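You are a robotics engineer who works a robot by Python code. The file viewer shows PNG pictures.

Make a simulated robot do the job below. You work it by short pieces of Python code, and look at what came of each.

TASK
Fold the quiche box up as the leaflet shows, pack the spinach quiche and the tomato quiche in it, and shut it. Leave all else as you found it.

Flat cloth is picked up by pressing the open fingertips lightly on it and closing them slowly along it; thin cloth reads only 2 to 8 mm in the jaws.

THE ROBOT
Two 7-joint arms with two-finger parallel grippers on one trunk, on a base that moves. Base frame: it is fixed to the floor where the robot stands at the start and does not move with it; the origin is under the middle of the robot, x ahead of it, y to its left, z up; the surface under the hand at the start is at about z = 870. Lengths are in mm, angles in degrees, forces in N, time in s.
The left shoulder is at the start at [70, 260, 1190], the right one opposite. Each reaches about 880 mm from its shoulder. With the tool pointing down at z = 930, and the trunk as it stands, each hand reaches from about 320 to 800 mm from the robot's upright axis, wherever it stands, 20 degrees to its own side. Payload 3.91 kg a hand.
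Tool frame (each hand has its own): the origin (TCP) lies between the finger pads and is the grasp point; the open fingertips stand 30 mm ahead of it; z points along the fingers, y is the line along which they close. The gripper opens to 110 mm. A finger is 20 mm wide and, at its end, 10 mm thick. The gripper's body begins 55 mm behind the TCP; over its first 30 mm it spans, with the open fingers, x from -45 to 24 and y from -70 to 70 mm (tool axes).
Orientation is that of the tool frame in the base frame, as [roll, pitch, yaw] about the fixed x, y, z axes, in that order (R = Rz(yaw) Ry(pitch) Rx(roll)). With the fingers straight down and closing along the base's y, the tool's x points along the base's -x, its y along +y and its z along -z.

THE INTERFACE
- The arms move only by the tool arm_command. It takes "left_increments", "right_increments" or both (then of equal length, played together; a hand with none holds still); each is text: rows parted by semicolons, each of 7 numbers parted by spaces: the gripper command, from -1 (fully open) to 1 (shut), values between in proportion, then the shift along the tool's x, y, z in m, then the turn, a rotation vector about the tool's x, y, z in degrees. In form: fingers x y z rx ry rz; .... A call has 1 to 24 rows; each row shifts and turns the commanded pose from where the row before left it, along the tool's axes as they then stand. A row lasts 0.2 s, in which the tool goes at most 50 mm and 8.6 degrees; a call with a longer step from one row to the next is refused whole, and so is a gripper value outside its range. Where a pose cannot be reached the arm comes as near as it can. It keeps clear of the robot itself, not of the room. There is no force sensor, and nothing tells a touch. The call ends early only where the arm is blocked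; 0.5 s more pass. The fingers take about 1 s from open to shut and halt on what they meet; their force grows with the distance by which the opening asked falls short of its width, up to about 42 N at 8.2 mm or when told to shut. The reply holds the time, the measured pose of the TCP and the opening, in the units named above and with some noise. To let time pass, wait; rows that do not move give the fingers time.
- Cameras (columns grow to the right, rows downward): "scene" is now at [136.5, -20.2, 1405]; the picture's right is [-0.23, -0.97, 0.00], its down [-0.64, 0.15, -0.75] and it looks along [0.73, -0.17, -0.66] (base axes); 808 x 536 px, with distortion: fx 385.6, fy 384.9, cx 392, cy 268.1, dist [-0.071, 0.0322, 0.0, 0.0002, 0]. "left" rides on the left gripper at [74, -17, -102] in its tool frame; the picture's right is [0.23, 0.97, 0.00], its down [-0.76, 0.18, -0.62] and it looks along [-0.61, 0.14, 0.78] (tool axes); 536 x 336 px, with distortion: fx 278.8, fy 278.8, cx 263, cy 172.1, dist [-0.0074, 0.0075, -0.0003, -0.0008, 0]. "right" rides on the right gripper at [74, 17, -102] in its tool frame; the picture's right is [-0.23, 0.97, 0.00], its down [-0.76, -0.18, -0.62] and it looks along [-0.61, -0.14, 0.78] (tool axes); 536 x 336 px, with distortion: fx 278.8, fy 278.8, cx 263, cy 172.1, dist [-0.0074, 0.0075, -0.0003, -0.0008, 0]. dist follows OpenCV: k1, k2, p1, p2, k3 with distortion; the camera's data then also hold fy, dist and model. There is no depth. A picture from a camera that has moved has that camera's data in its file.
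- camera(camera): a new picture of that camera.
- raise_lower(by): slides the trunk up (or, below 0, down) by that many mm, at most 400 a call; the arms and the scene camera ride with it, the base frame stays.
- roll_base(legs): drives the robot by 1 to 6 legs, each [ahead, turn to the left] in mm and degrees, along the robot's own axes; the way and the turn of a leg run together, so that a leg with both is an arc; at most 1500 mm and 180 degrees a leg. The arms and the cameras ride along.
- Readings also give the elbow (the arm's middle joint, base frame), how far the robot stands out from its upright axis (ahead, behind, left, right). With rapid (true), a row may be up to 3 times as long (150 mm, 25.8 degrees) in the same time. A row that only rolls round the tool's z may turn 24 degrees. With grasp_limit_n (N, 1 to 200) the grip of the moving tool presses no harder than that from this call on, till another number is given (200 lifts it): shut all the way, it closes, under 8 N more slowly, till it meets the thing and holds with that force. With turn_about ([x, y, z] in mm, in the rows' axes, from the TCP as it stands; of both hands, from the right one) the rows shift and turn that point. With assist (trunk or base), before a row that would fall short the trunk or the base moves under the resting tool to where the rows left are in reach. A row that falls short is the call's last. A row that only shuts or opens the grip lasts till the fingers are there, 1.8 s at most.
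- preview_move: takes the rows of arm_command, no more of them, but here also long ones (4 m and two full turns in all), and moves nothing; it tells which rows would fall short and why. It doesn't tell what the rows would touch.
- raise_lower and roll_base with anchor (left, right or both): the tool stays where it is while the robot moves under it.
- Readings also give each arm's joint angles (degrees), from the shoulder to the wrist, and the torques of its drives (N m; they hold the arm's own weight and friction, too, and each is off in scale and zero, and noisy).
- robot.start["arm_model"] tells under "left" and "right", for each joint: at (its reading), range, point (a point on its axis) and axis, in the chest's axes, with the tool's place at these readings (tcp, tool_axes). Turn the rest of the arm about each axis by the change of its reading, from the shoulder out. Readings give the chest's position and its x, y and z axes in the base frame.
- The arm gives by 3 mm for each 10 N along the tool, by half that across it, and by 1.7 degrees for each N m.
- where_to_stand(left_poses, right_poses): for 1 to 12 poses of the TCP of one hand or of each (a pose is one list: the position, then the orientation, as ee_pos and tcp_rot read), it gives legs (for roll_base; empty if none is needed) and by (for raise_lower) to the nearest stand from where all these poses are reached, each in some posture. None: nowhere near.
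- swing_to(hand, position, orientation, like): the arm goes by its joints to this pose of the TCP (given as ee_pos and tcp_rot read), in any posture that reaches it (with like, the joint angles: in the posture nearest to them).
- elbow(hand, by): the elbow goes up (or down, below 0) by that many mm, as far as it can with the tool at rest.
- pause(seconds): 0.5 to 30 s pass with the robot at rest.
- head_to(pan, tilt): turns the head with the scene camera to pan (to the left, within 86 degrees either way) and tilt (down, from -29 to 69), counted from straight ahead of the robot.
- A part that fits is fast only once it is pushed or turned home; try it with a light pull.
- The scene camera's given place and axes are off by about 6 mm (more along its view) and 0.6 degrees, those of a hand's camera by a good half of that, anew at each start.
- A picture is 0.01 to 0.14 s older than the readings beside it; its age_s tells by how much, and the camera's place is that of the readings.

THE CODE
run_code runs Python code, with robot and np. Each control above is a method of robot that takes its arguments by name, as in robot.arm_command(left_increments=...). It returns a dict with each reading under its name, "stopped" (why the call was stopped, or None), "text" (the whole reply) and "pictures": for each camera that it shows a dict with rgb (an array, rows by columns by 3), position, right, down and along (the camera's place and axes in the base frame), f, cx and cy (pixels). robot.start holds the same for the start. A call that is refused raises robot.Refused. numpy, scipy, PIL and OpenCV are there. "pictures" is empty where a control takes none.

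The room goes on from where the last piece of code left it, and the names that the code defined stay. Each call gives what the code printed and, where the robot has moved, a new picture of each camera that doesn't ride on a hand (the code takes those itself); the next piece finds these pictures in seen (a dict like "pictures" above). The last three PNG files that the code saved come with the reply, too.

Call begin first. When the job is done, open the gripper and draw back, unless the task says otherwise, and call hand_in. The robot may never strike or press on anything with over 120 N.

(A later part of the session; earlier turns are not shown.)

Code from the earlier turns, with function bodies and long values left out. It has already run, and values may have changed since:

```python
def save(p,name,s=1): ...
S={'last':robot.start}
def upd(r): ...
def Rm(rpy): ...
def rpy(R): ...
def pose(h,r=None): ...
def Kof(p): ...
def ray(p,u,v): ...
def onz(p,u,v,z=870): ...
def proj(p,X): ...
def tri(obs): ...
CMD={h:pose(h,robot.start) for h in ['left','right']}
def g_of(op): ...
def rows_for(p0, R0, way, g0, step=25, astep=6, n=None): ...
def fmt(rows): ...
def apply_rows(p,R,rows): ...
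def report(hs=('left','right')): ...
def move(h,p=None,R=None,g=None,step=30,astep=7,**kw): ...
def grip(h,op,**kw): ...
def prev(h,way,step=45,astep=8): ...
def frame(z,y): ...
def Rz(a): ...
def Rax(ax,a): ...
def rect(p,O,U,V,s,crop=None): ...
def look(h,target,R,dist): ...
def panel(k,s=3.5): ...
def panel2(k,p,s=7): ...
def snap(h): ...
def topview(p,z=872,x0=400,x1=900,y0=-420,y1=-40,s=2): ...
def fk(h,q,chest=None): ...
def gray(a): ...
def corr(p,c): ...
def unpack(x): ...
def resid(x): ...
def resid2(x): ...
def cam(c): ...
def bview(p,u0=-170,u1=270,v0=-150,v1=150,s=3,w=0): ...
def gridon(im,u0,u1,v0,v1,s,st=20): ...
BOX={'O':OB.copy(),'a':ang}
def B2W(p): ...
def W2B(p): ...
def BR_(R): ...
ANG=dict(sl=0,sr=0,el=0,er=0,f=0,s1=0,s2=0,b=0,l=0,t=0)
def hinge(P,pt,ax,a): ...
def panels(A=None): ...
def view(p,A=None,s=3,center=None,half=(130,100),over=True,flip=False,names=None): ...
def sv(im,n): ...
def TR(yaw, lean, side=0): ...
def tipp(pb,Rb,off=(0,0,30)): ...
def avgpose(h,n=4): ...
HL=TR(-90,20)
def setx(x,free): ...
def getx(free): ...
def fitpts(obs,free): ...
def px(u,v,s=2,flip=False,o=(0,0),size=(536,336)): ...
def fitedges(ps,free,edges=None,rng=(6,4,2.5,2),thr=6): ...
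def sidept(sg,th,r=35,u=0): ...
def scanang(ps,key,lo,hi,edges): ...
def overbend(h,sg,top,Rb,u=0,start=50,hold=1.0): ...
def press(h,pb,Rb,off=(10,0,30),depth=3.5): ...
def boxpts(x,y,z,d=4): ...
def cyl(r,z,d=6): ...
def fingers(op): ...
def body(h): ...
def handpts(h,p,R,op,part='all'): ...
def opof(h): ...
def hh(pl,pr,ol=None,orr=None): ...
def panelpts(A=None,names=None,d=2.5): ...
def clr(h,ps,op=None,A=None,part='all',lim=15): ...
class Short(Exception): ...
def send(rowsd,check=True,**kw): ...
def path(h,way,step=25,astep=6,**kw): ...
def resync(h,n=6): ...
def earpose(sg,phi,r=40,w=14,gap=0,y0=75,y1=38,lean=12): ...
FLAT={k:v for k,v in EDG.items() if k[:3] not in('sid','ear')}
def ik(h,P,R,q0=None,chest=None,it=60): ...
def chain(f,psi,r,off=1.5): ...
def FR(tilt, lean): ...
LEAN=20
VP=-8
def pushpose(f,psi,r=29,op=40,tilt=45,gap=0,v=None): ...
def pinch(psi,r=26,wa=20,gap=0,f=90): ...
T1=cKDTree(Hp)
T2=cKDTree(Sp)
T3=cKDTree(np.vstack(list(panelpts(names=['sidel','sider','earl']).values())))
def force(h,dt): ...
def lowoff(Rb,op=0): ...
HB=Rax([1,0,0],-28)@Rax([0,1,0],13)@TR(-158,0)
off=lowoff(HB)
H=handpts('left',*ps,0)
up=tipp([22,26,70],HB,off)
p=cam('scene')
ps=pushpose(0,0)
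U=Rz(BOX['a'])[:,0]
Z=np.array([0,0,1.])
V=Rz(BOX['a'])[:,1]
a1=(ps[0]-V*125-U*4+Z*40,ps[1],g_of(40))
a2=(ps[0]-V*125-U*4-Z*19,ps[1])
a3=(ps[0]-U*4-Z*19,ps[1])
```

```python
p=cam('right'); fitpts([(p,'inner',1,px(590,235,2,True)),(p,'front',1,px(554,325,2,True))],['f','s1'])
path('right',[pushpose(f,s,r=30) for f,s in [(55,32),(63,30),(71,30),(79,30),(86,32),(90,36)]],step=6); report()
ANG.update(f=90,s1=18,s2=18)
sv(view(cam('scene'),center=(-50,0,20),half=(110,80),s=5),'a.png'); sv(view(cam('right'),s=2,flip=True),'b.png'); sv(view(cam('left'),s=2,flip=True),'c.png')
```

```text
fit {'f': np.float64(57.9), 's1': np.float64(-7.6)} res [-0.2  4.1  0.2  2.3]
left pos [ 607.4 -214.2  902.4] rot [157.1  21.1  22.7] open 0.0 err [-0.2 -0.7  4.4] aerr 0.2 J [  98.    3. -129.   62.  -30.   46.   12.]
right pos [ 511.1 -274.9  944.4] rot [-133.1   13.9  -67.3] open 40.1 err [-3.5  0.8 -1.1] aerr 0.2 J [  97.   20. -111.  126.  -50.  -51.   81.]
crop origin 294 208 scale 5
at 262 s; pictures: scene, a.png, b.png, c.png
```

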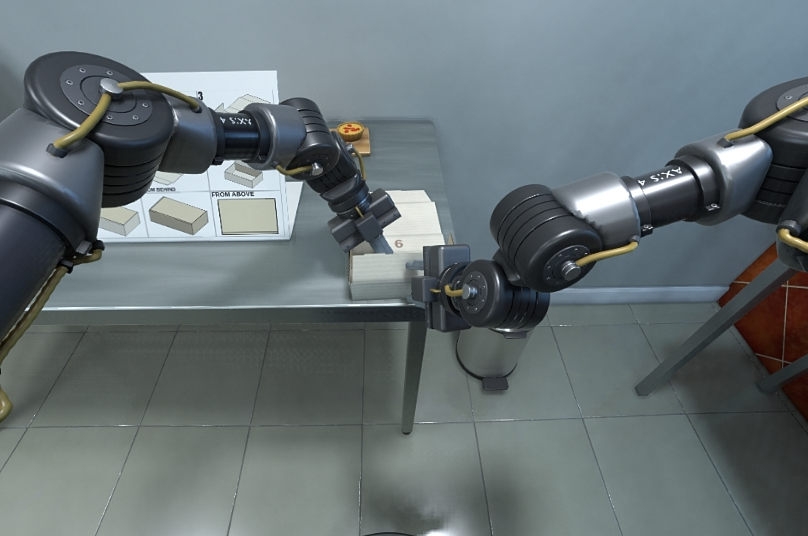

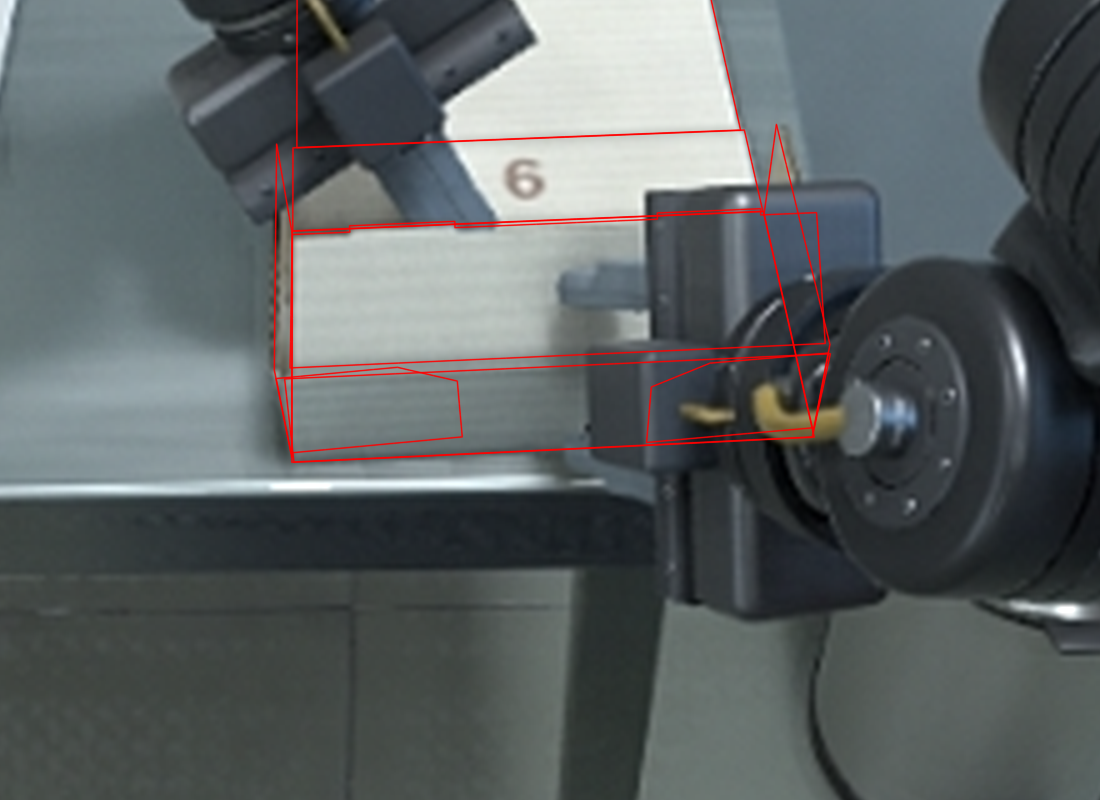

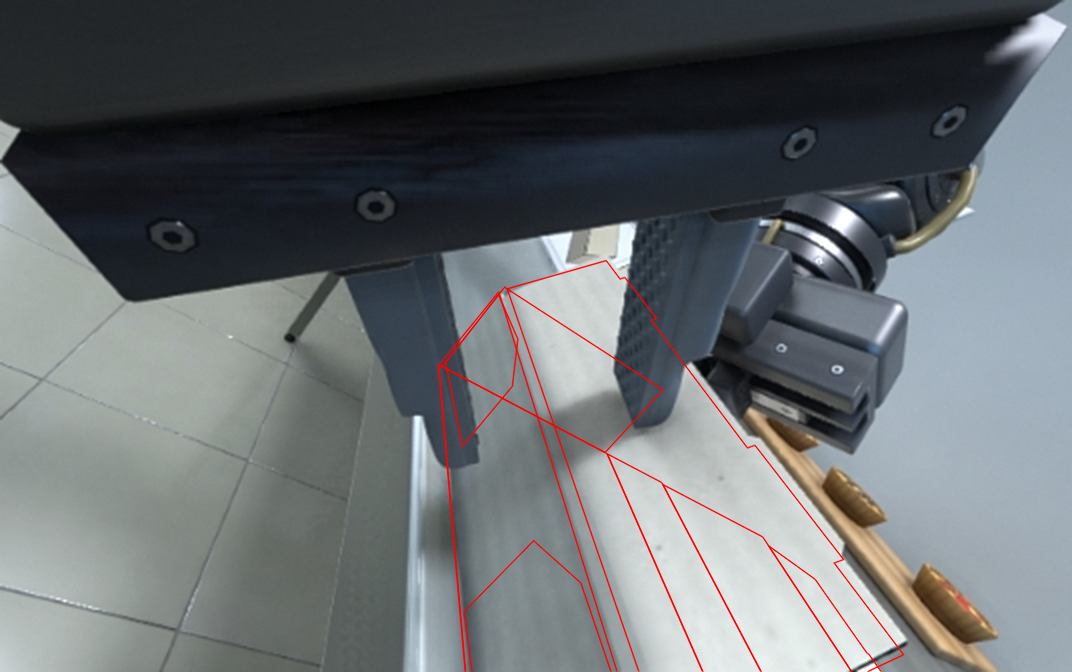

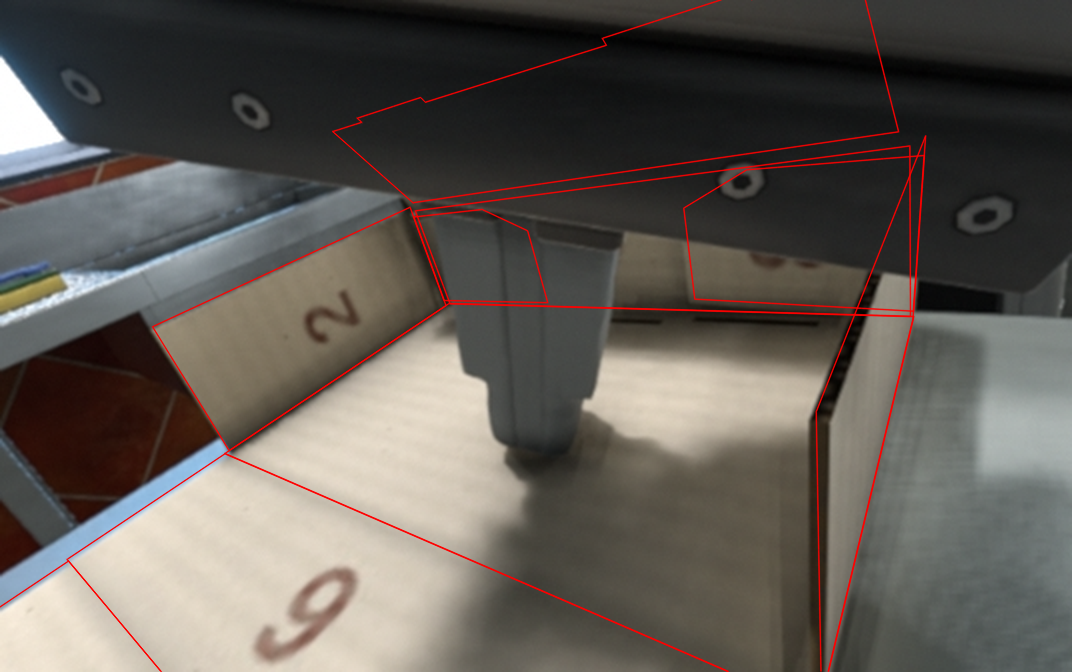

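```python
def pinch2(psi,op=None,r=26,gap=0):
    Bp,_,_=chain(90,psi,r,1); Au=-55.3-gap
    if op is None:
        tilt=max(0,(180-psi)/2-4); op=(Bp[0]-Au)/np.cos(np.radians(tilt))
    else: tilt=np.degrees(np.arccos(min(1,(Bp[0]-Au)/op)))
    m=Bp-op/2*np.array([np.cos(np.radians(tilt)),np.sin(np.radians(tilt))])
    return tipp([m[0],VP,m[1]],FR(tilt,LEAN),(10,0,30)),op,tilt
path('right',[pushpose(90,s,r=r) for s,r in [(42,27.5),(49,27),(56,26.5),(63,26)]]+[pinch2(a,40)[0] for a in (70,77,84,90,96)],step=5); report()
ANG.update(f=90,s1=48,s2=48)
sv(view(cam('scene'),center=(-50,0,20),half=(110,80),s=5),'a.png'); sv(view(cam('right'),s=2,flip=True),'b.png'); sv(view(cam('left'),s=2,flip=True,over=False),'c.png')
```

```text
left pos [ 608.5 -215.3  902.8] rot [157.1  21.1  22.7] open 0.0 err [ 0.9 -1.8  4.8] aerr 0.2 J [  98.    3. -129.   62.  -30.   46.   12.]
right pos [ 530.7 -264.5  926.2] rot [-137.    14.6  -68.5] open 40.5 err [-0.2 -0.6 -0.6] aerr 0.5 J [  94.   19. -110.  119.  -47.  -45.   76.]
crop origin 294 208 scale 5
at 265 s; pictures: scene, a.png, b.png, c.png
```

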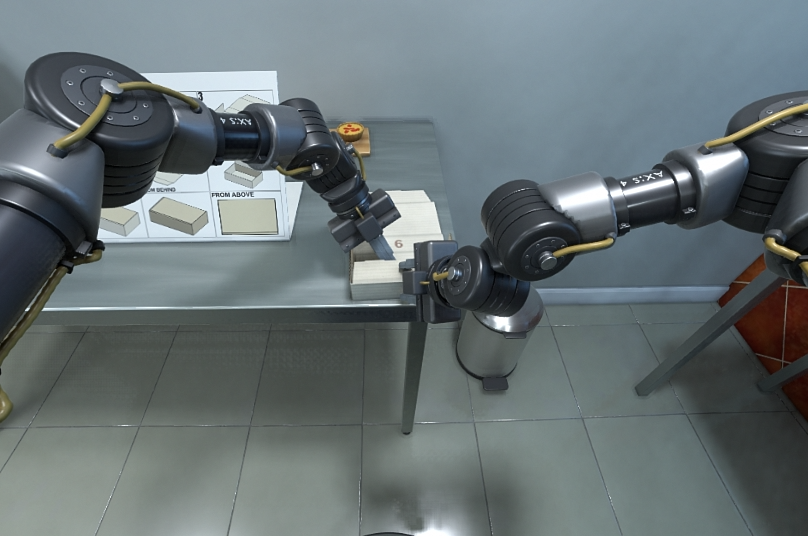

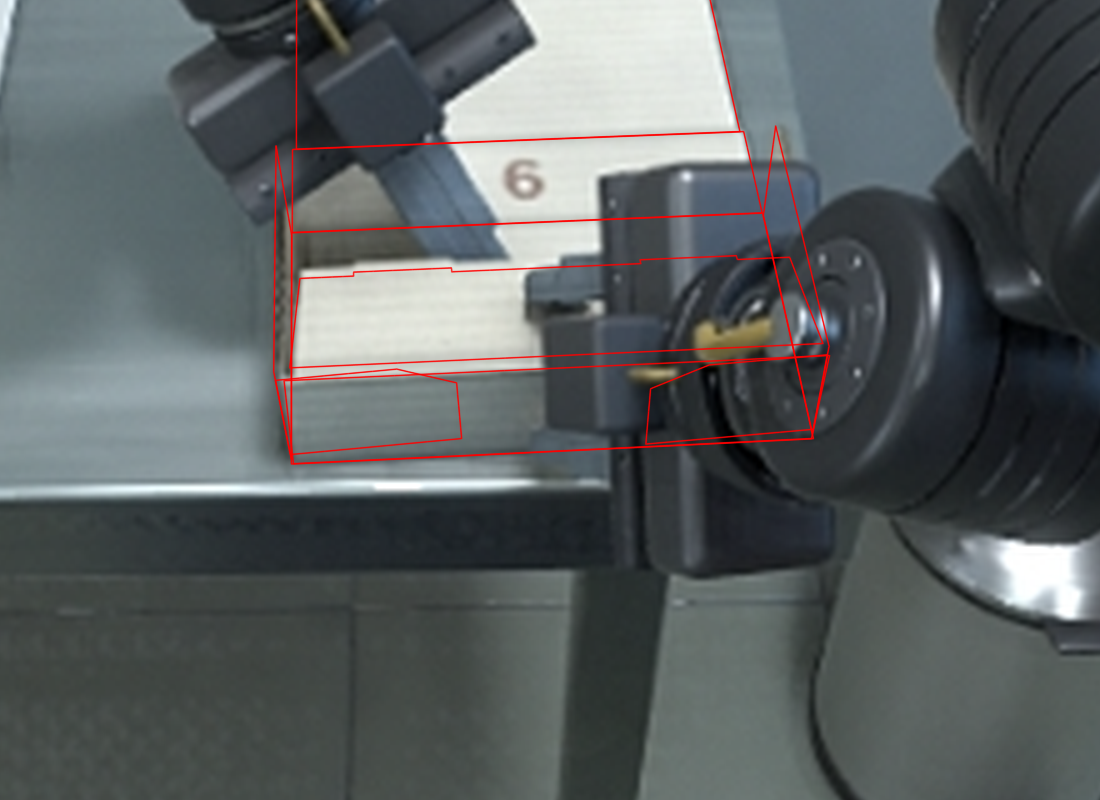

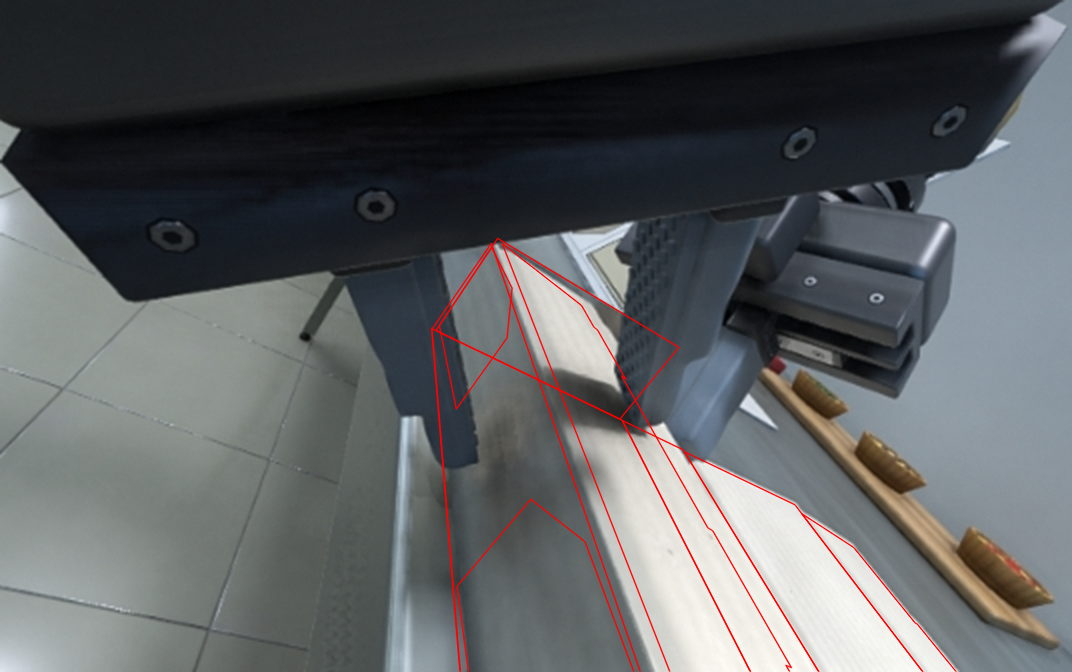

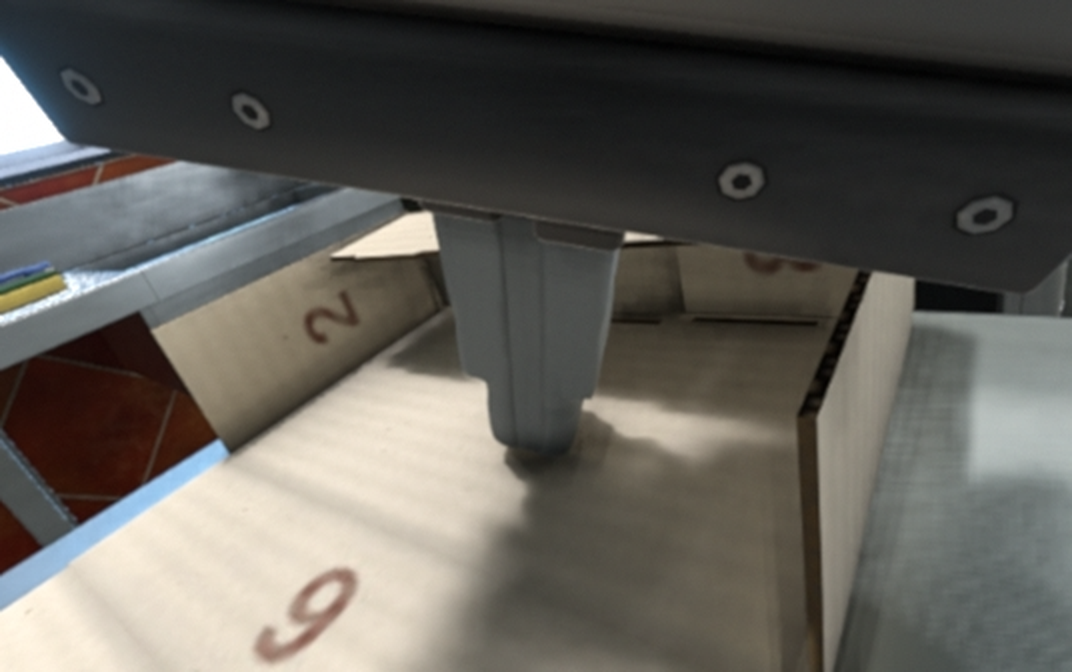

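```python
from scipy.optimize import brentq
def byop(op,r=25):
    psi=brentq(lambda a:pinch2(a,r=r)[1]-op,80,185); return psi,pinch2(psi,r=r)
for op in (36.5,33,29.5,26,22.5,19,15.5,12,8.5):
    psi,(ps,o,t)=byop(op); print(op,round(psi),round(t),hh(CMD['left'],ps,0,op),clr('right',ps,op,{'s1':psi/2,'s2':psi/2},'b'))
for op in (36.5,33,29.5,26):
    psi,(ps,o,t)=byop(op); path('right',[(*ps,g_of(op))],step=10,astep=8)
report(); ANG.update(s1=psi/2,s2=psi/2)
sv(view(cam('right'),s=2,flip=True),'b.png'); sv(view(cam('left'),s=2,flip=True,names=['inner']),'c.png')
```

```text
36.5 98 37 44.2 {}
33 110 31 41.9 {}
29.5 121 25 41.0 {}
26 131 20 40.7 {}
22.5 141 16 41.1 {}
19 150 11 36.1 {}
15.5 158 7 29.9 {}
12 167 3 24.6 {}
8.5 175 0 20.9 {}
left pos [ 608.5 -215.3  902.8] rot [157.1  21.1  22.7] open 0.0 err [ 0.9 -1.8  4.8] aerr 0.2 J [  98.    3. -129.   62.  -30.   46.   12.]
right pos [ 536.6 -262.7  926.4] rot [-158.    18.7  -74.8] open 26.9 err [-1.1  0.2  0.4] aerr 0.6 J [  97.   19. -107.  108.  -51.  -16.   78.]
at 269 s; pictures: scene, b.png, c.png
```

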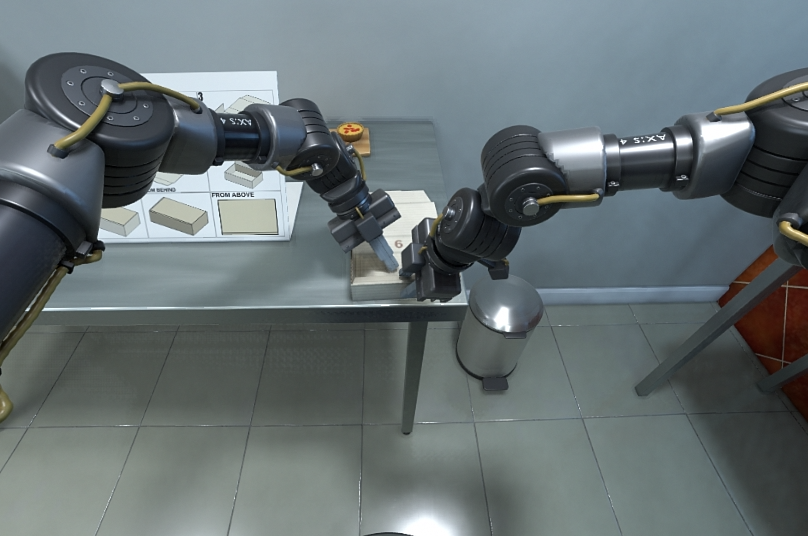

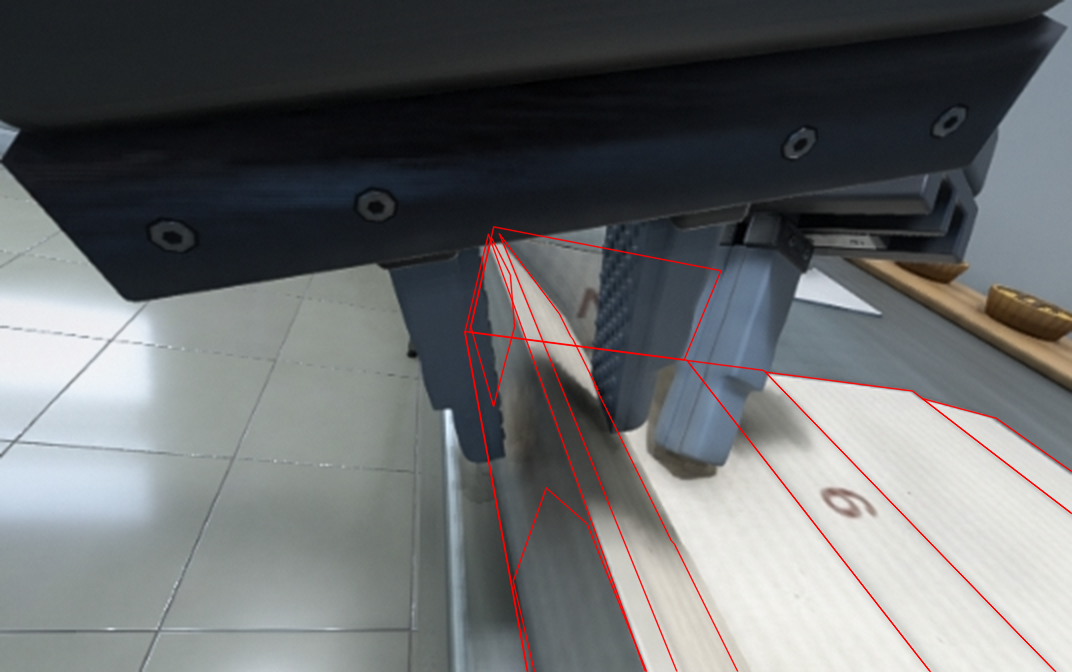

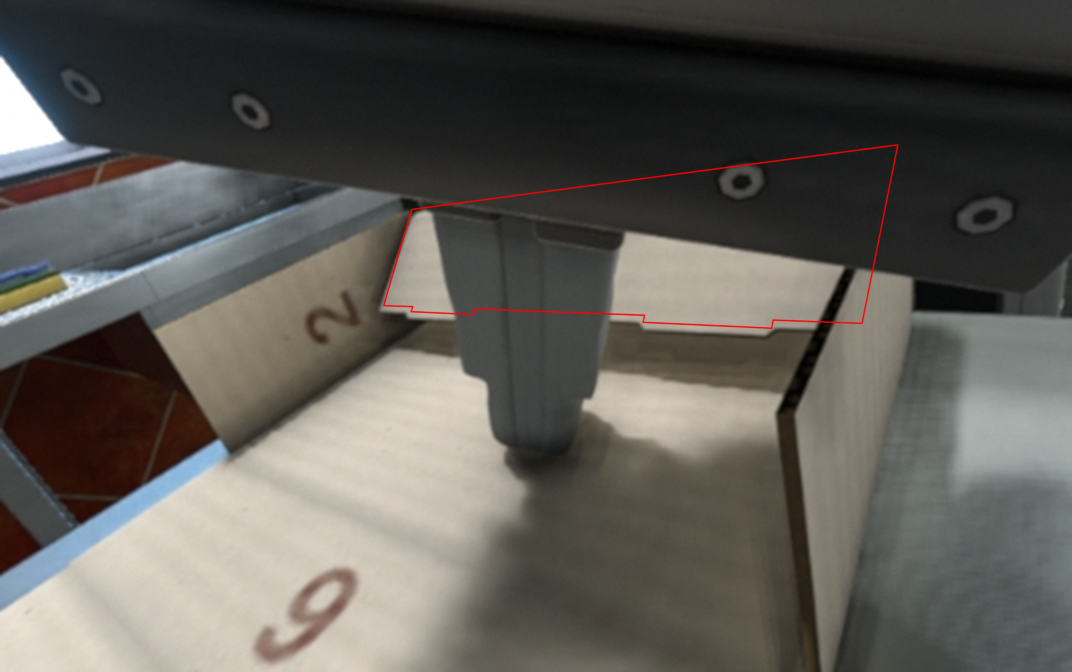

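```python
for op in (22.5,19,15.5,12):
    psi,(ps,o,t)=byop(op); path('right',[(*ps,g_of(op))],step=10,astep=8); report(['right'])
ANG.update(s1=psi/2,s2=psi/2,sl=90)
sv(view(cam('right'),s=2,flip=True,over=False),'b.png'); sv(view(cam('left'),s=2,flip=True,names=['inner']),'c.png')
```

```text
right pos [ 537.7 -262.5  924.6] rot [-162.9   19.4  -76.3] open 23.0 err [-1.1  0.2 -0.4] aerr 0.6 J [  97.   18. -106.  104.  -52.   -9.   78.]
right pos [ 538.8 -262.9  924.3] rot [-167.8   19.7  -77.7] open 19.6 err [-0.8 -0.3  0.2] aerr 0.3 J [  97.   18. -106.  101.  -53.   -3.   77.]
right pos [ 539.5 -262.2  923.3] rot [-172.5   20.   -79.2] open 15.6 err [-0.9  0.3 -0.1] aerr 0.3 J [  97.   17. -106.   97.  -54.    3.   76.]
right pos [ 541.5 -262.9  922.5] rot [-176.8   19.9  -80.9] open 13.0 err [ 0.5 -0.5 -0.2] aerr 0.4 J [  97.   16. -106.   93.  -56.    8.   76.]
at 272 s; pictures: scene, b.png, c.png
```

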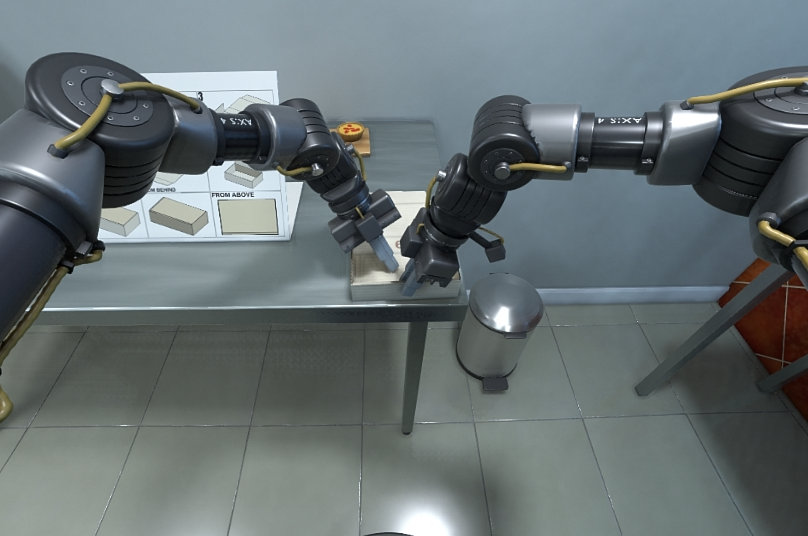

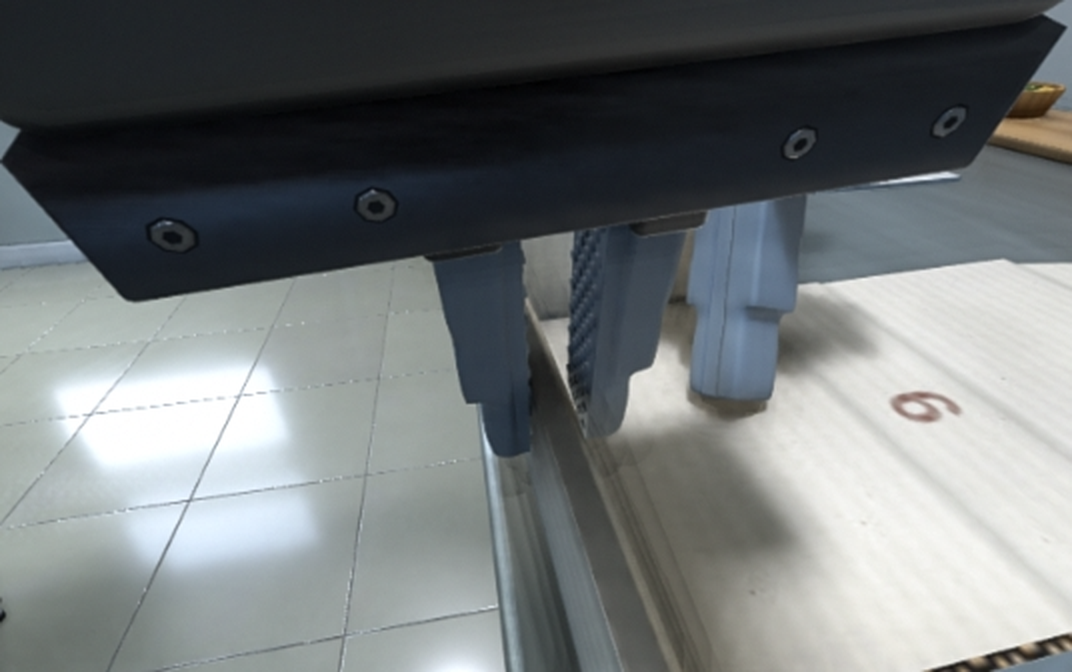

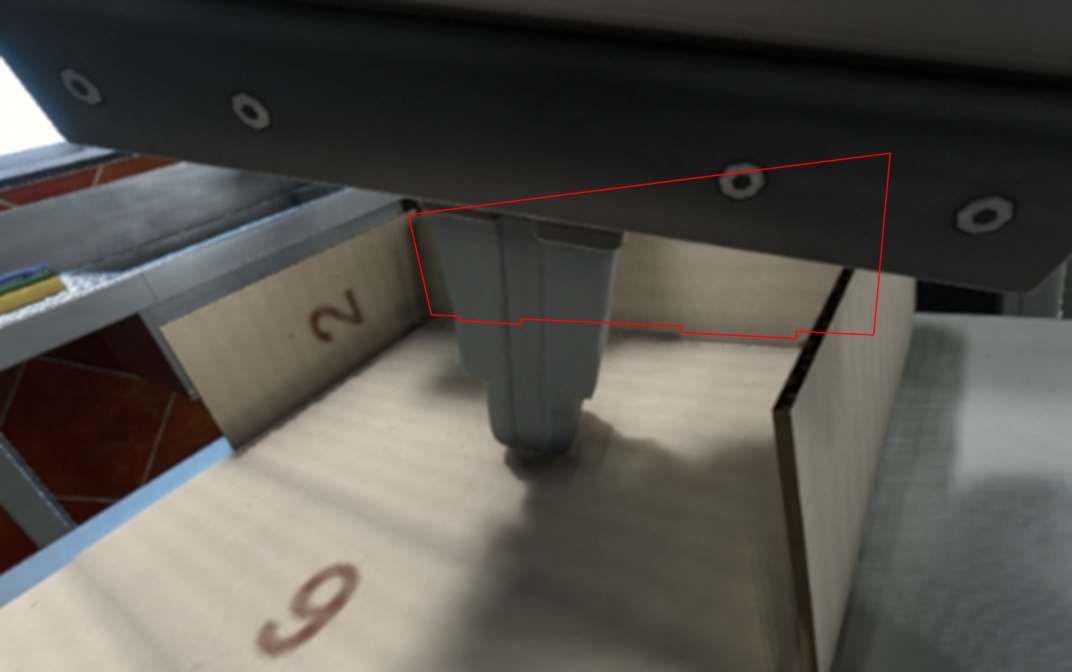

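```python
psi,(ps,o,t)=byop(8.5); path('right',[(*ps,g_of(8.5))],step=10,astep=8); upd(robot.pause(seconds=.5)); report(['right'])
sv(view(cam('left'),s=3,flip=True,over=False)[250:750,450:1450],'a.png')
path('right',[(ps[0]-U*1.0,ps[1],g_of(4))],step=10); upd(robot.pause(seconds=.5)); report(['right'])
sv(view(cam('right'),s=2,flip=True,over=False),'b.png'); sv(view(cam('left'),s=3,flip=True,over=False)[250:750,450:1450],'c.png')
```

```text
right pos [ 541.9 -262.9  922.7] rot [-178.6   20.2  -81.7] open 13.0 err [ 1.2 -0.4  0.7] aerr 1.4 J [  96.   16. -105.   92.  -56.   10.   75.]
right pos [ 541.1 -262.9  922.5] rot [-178.2   20.   -81.6] open 10.8 err [ 1.4 -0.3  0.5] aerr 1.7 J [  96.   16. -105.   92.  -56.   10.   76.]
at 275 s; pictures: scene, a.png, b.png, c.png
```

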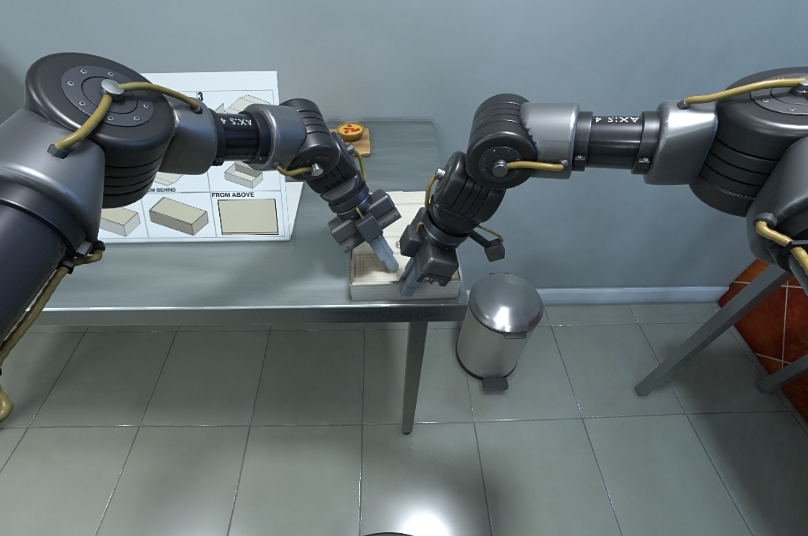

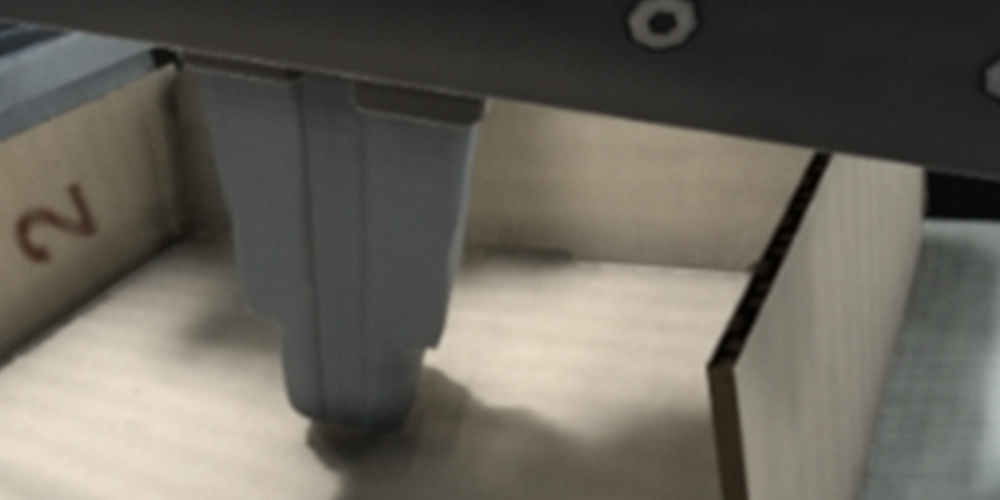

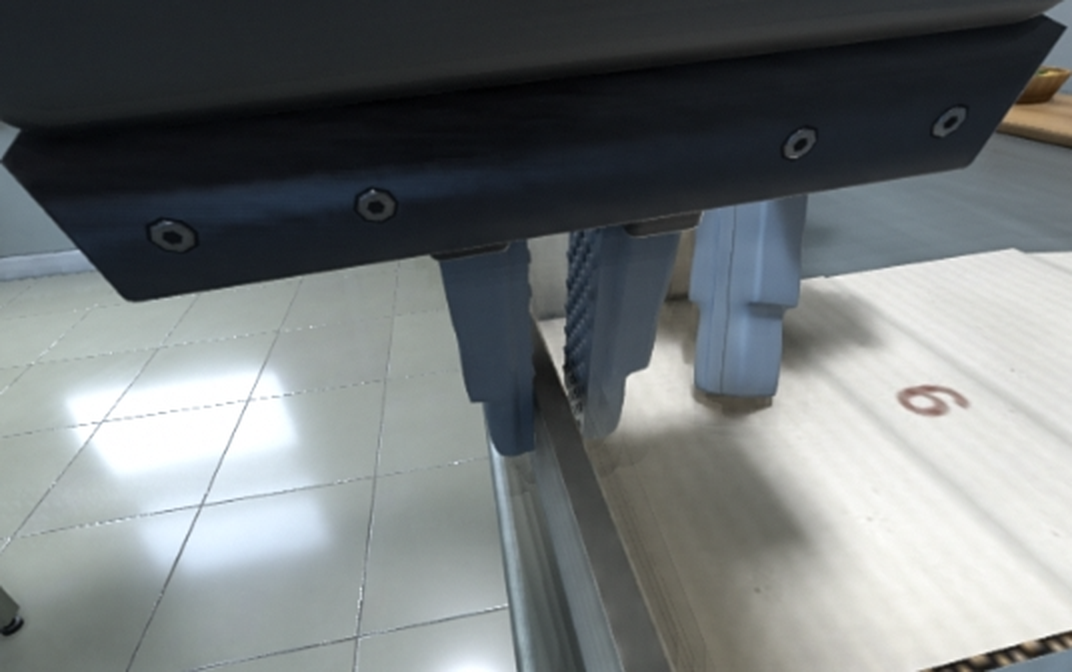

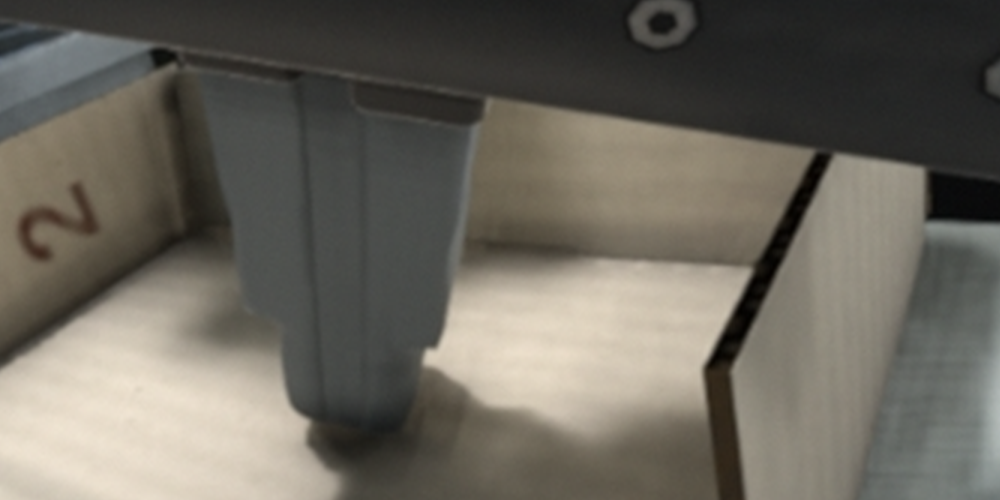

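```python
Rp=FR(0,LEAN)
path('right',[(*tipp([-47.5,VP,18],Rp,(10,0,30)),g_of(19))],step=10); upd(robot.pause(seconds=.5)); report(['right'])
sv(view(cam('left'),s=3,flip=True,over=False)[250:750,450:1450],'a.png')
path('right',[tipp([-47.5,VP,4],Rp,(10,0,30))],step=5); report(['right'])
for op,u in ((13,-49),(9,-50.5),(5,-51.5)):
    path('right',[(*tipp([u,VP,4],Rp,(10,0,30)),g_of(op))],step=10); upd(robot.pause(seconds=.5)); report(['right'])
sv(view(cam('right'),s=2,flip=True,over=False),'b.png'); sv(view(cam('left'),s=3,flip=True,over=False)[250:750,450:1450],'c.png')
```

```text
right pos [ 542.9 -261.8  921.5] rot [-179.8   20.2  -82.1] open 18.8 err [-1.3  0.2 -0.1] aerr 0.5 J [  96.   15. -105.   90.  -57.   12.   75.]
right pos [ 544.5 -261.8  907.9] rot [-179.4   20.1  -82. ] open 19.2 err [0.3 0.2 0.3] aerr 0.7 J [  95.   15. -106.   90.  -56.   11.   74.]
right pos [ 543.6 -263.4  909.7] rot [-178.9   20.   -81.7] open 15.5 err [ 0.9 -1.2  2.1] aerr 1.1 J [  97.   15. -107.   91.  -55.   11.   75.]
right pos [ 541.6 -262.7  910.3] rot [-179.    20.2  -81.9] open 11.4 err [ 0.4 -0.3  2.7] aerr 1.1 J [  97.   15. -107.   92.  -54.   11.   76.]
right pos [ 540.6 -262.7  908.5] rot [-179.8   20.   -82. ] open 6.1 err [ 0.4 -0.2  0.9] aerr 0.3 J [  97.   15. -107.   92.  -55.   11.   76.]
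at 282 s; pictures: scene, a.png, b.png, c.png
```

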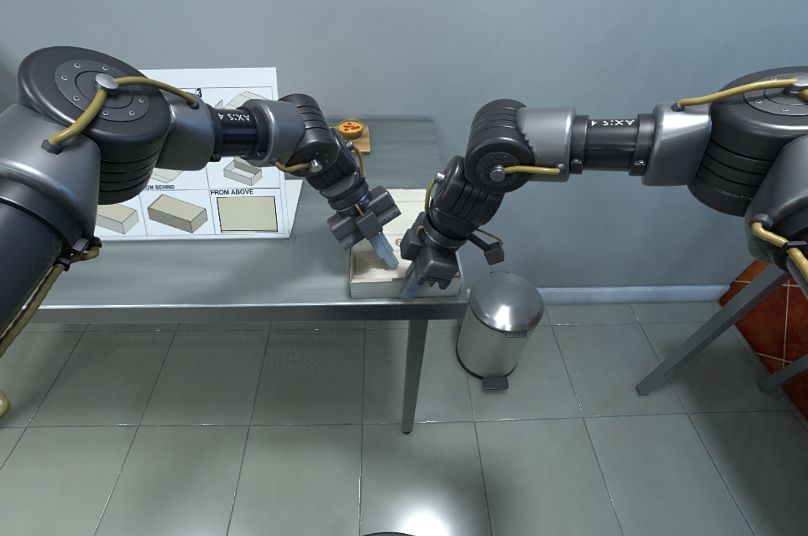

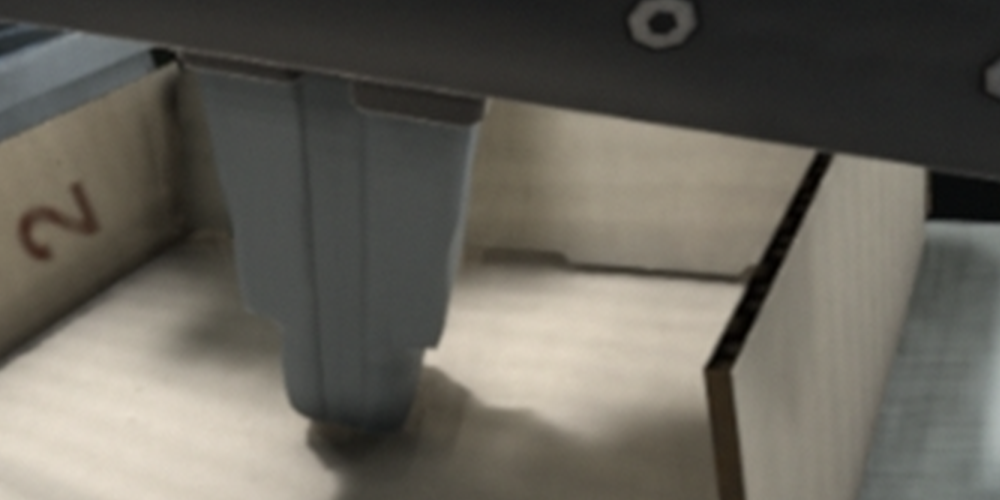

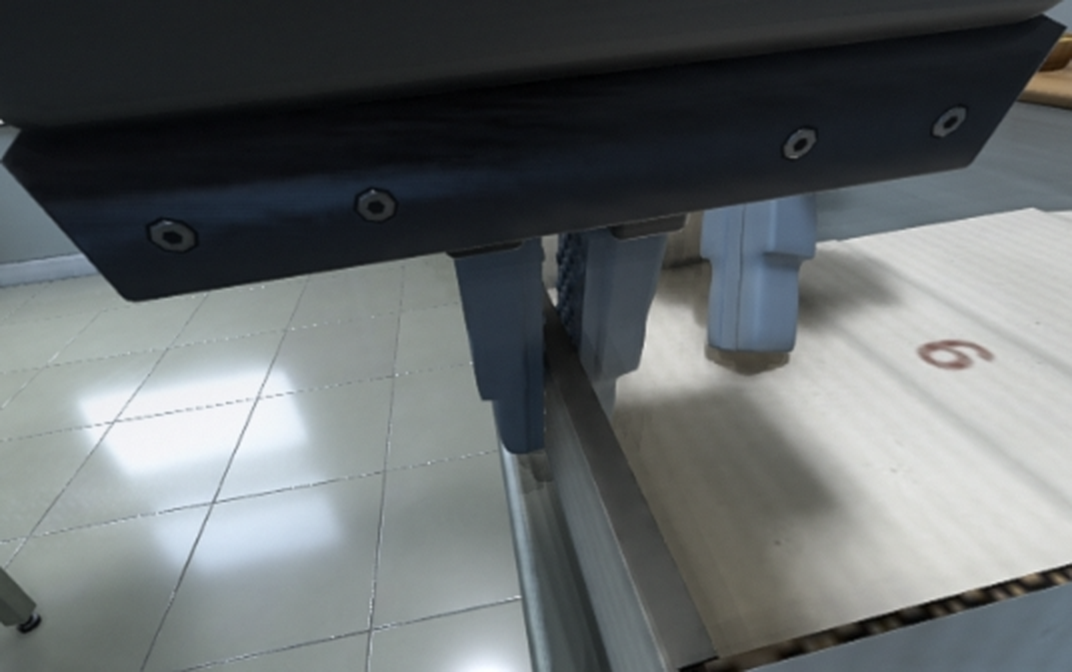

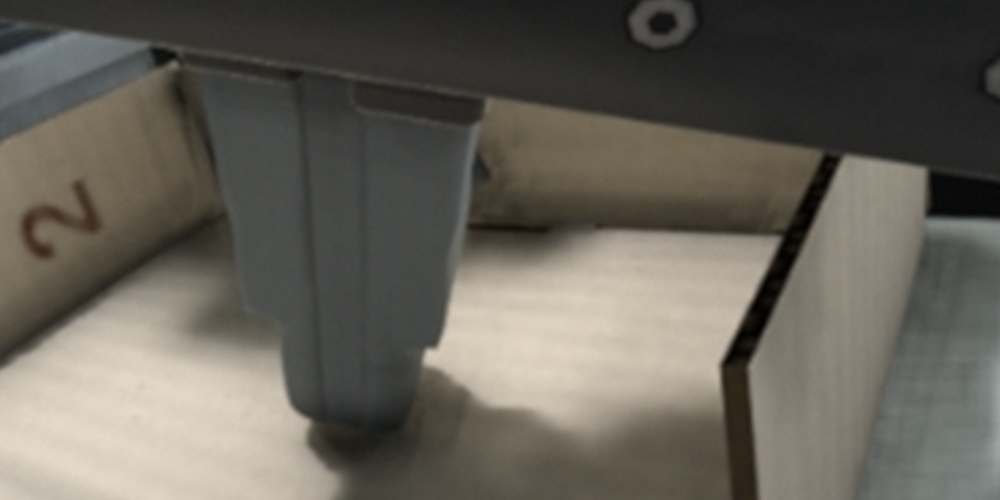

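```python
grip('right',1); upd(robot.pause(seconds=.5)); report(['right'])
grip('right',12); upd(robot.pause(seconds=.5)); report(['right'])
grip('right',26); upd(robot.pause(seconds=1))
ANG.update(f=90,s1=90,s2=90,el=90,er=90,sl=90,sr=90)
sv(view(cam('left'),s=3,flip=True,over=False)[250:750,450:1450],'a.png')
sv(view(cam('right'),s=2,flip=True,over=False),'b.png')
```

```text
right pos [ 540.6 -262.7  908.3] rot [-179.8   20.   -82. ] open 6.1 err [ 0.4 -0.2  0.7] aerr 0.3 J [  97.   15. -107.   92.  -55.   11.   76.]
right pos [ 537.8 -263.7  906.1] rot [-179.7   20.   -82. ] open 12.3 err [-2.4 -1.2 -1.5] aerr 0.4 J [  96.   15. -107.   92.  -55.   11.   76.]
at 290 s; pictures: scene, a.png, b.png
```

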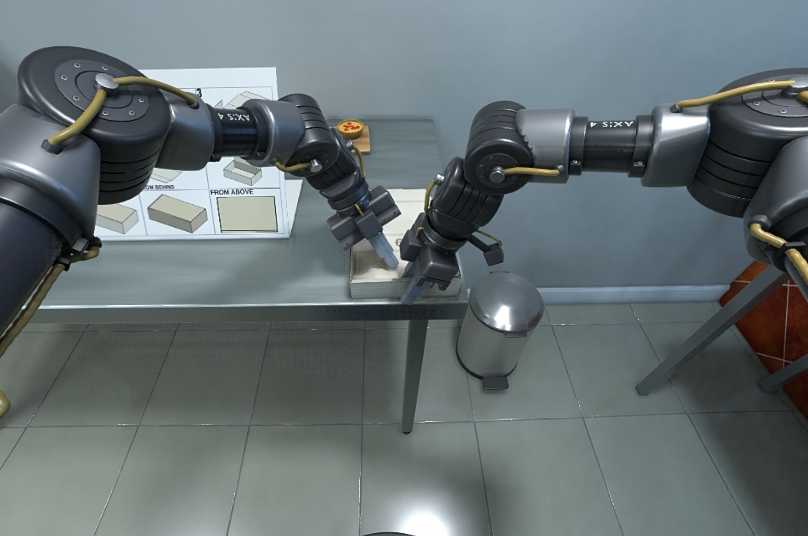

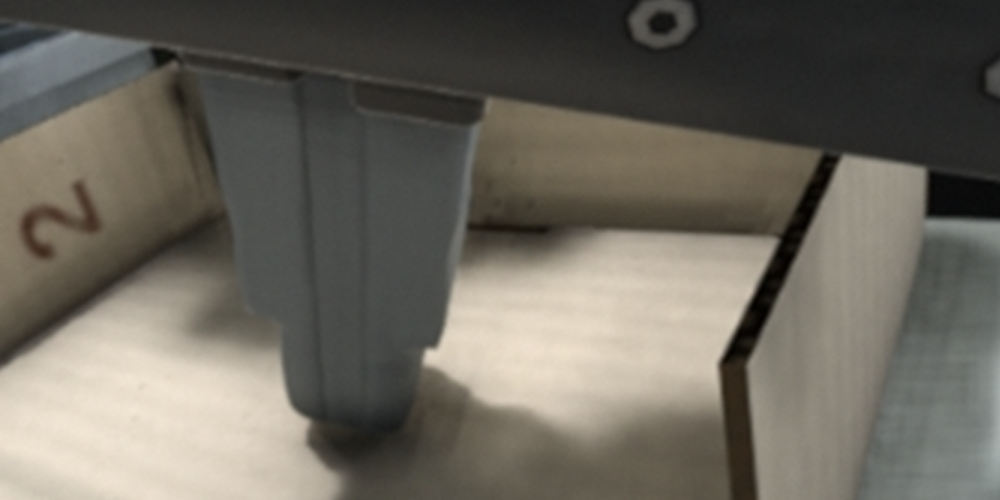

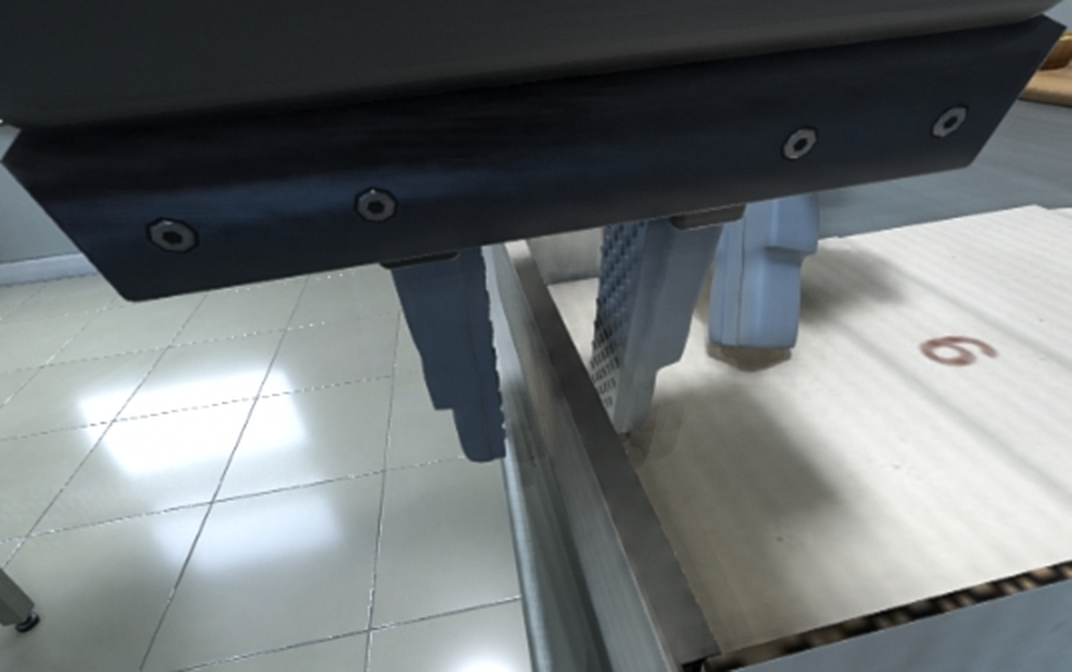

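```python
path('right',[(CMD['right'][0]+Z*75,),tipp([-20,-170,110],TR(90,20))],step=15)
path('left',[(CMD['left'][0]+Z*70,)],step=15); grip('left',110)
pl_=cam('left'); sv(view(pl_,s=3,flip=True,over=False),'a.png')
path('left',[tipp([20,110,120],HL)])
p=cam('scene'); 
TRAY={'back':[0,2],'lid':[0,2],'tuck':[0,1,3,5,6],'base':[3]}
fitedges([p],['x','y','a'],TRAY)
sv(view(p,center=(30,0,20),half=(110,90),s=5),'b.png'); sv(view(cam('right'),s=2,flip=True),'c.png')
```

```text
edgefit {'x': np.float64(586.5), 'y': np.float64(-246.9), 'a': np.float64(7.7)} n 128 inl 128
crop origin 291 165 scale 5
at 301 s; pictures: scene, a.png, b.png, c.png
```

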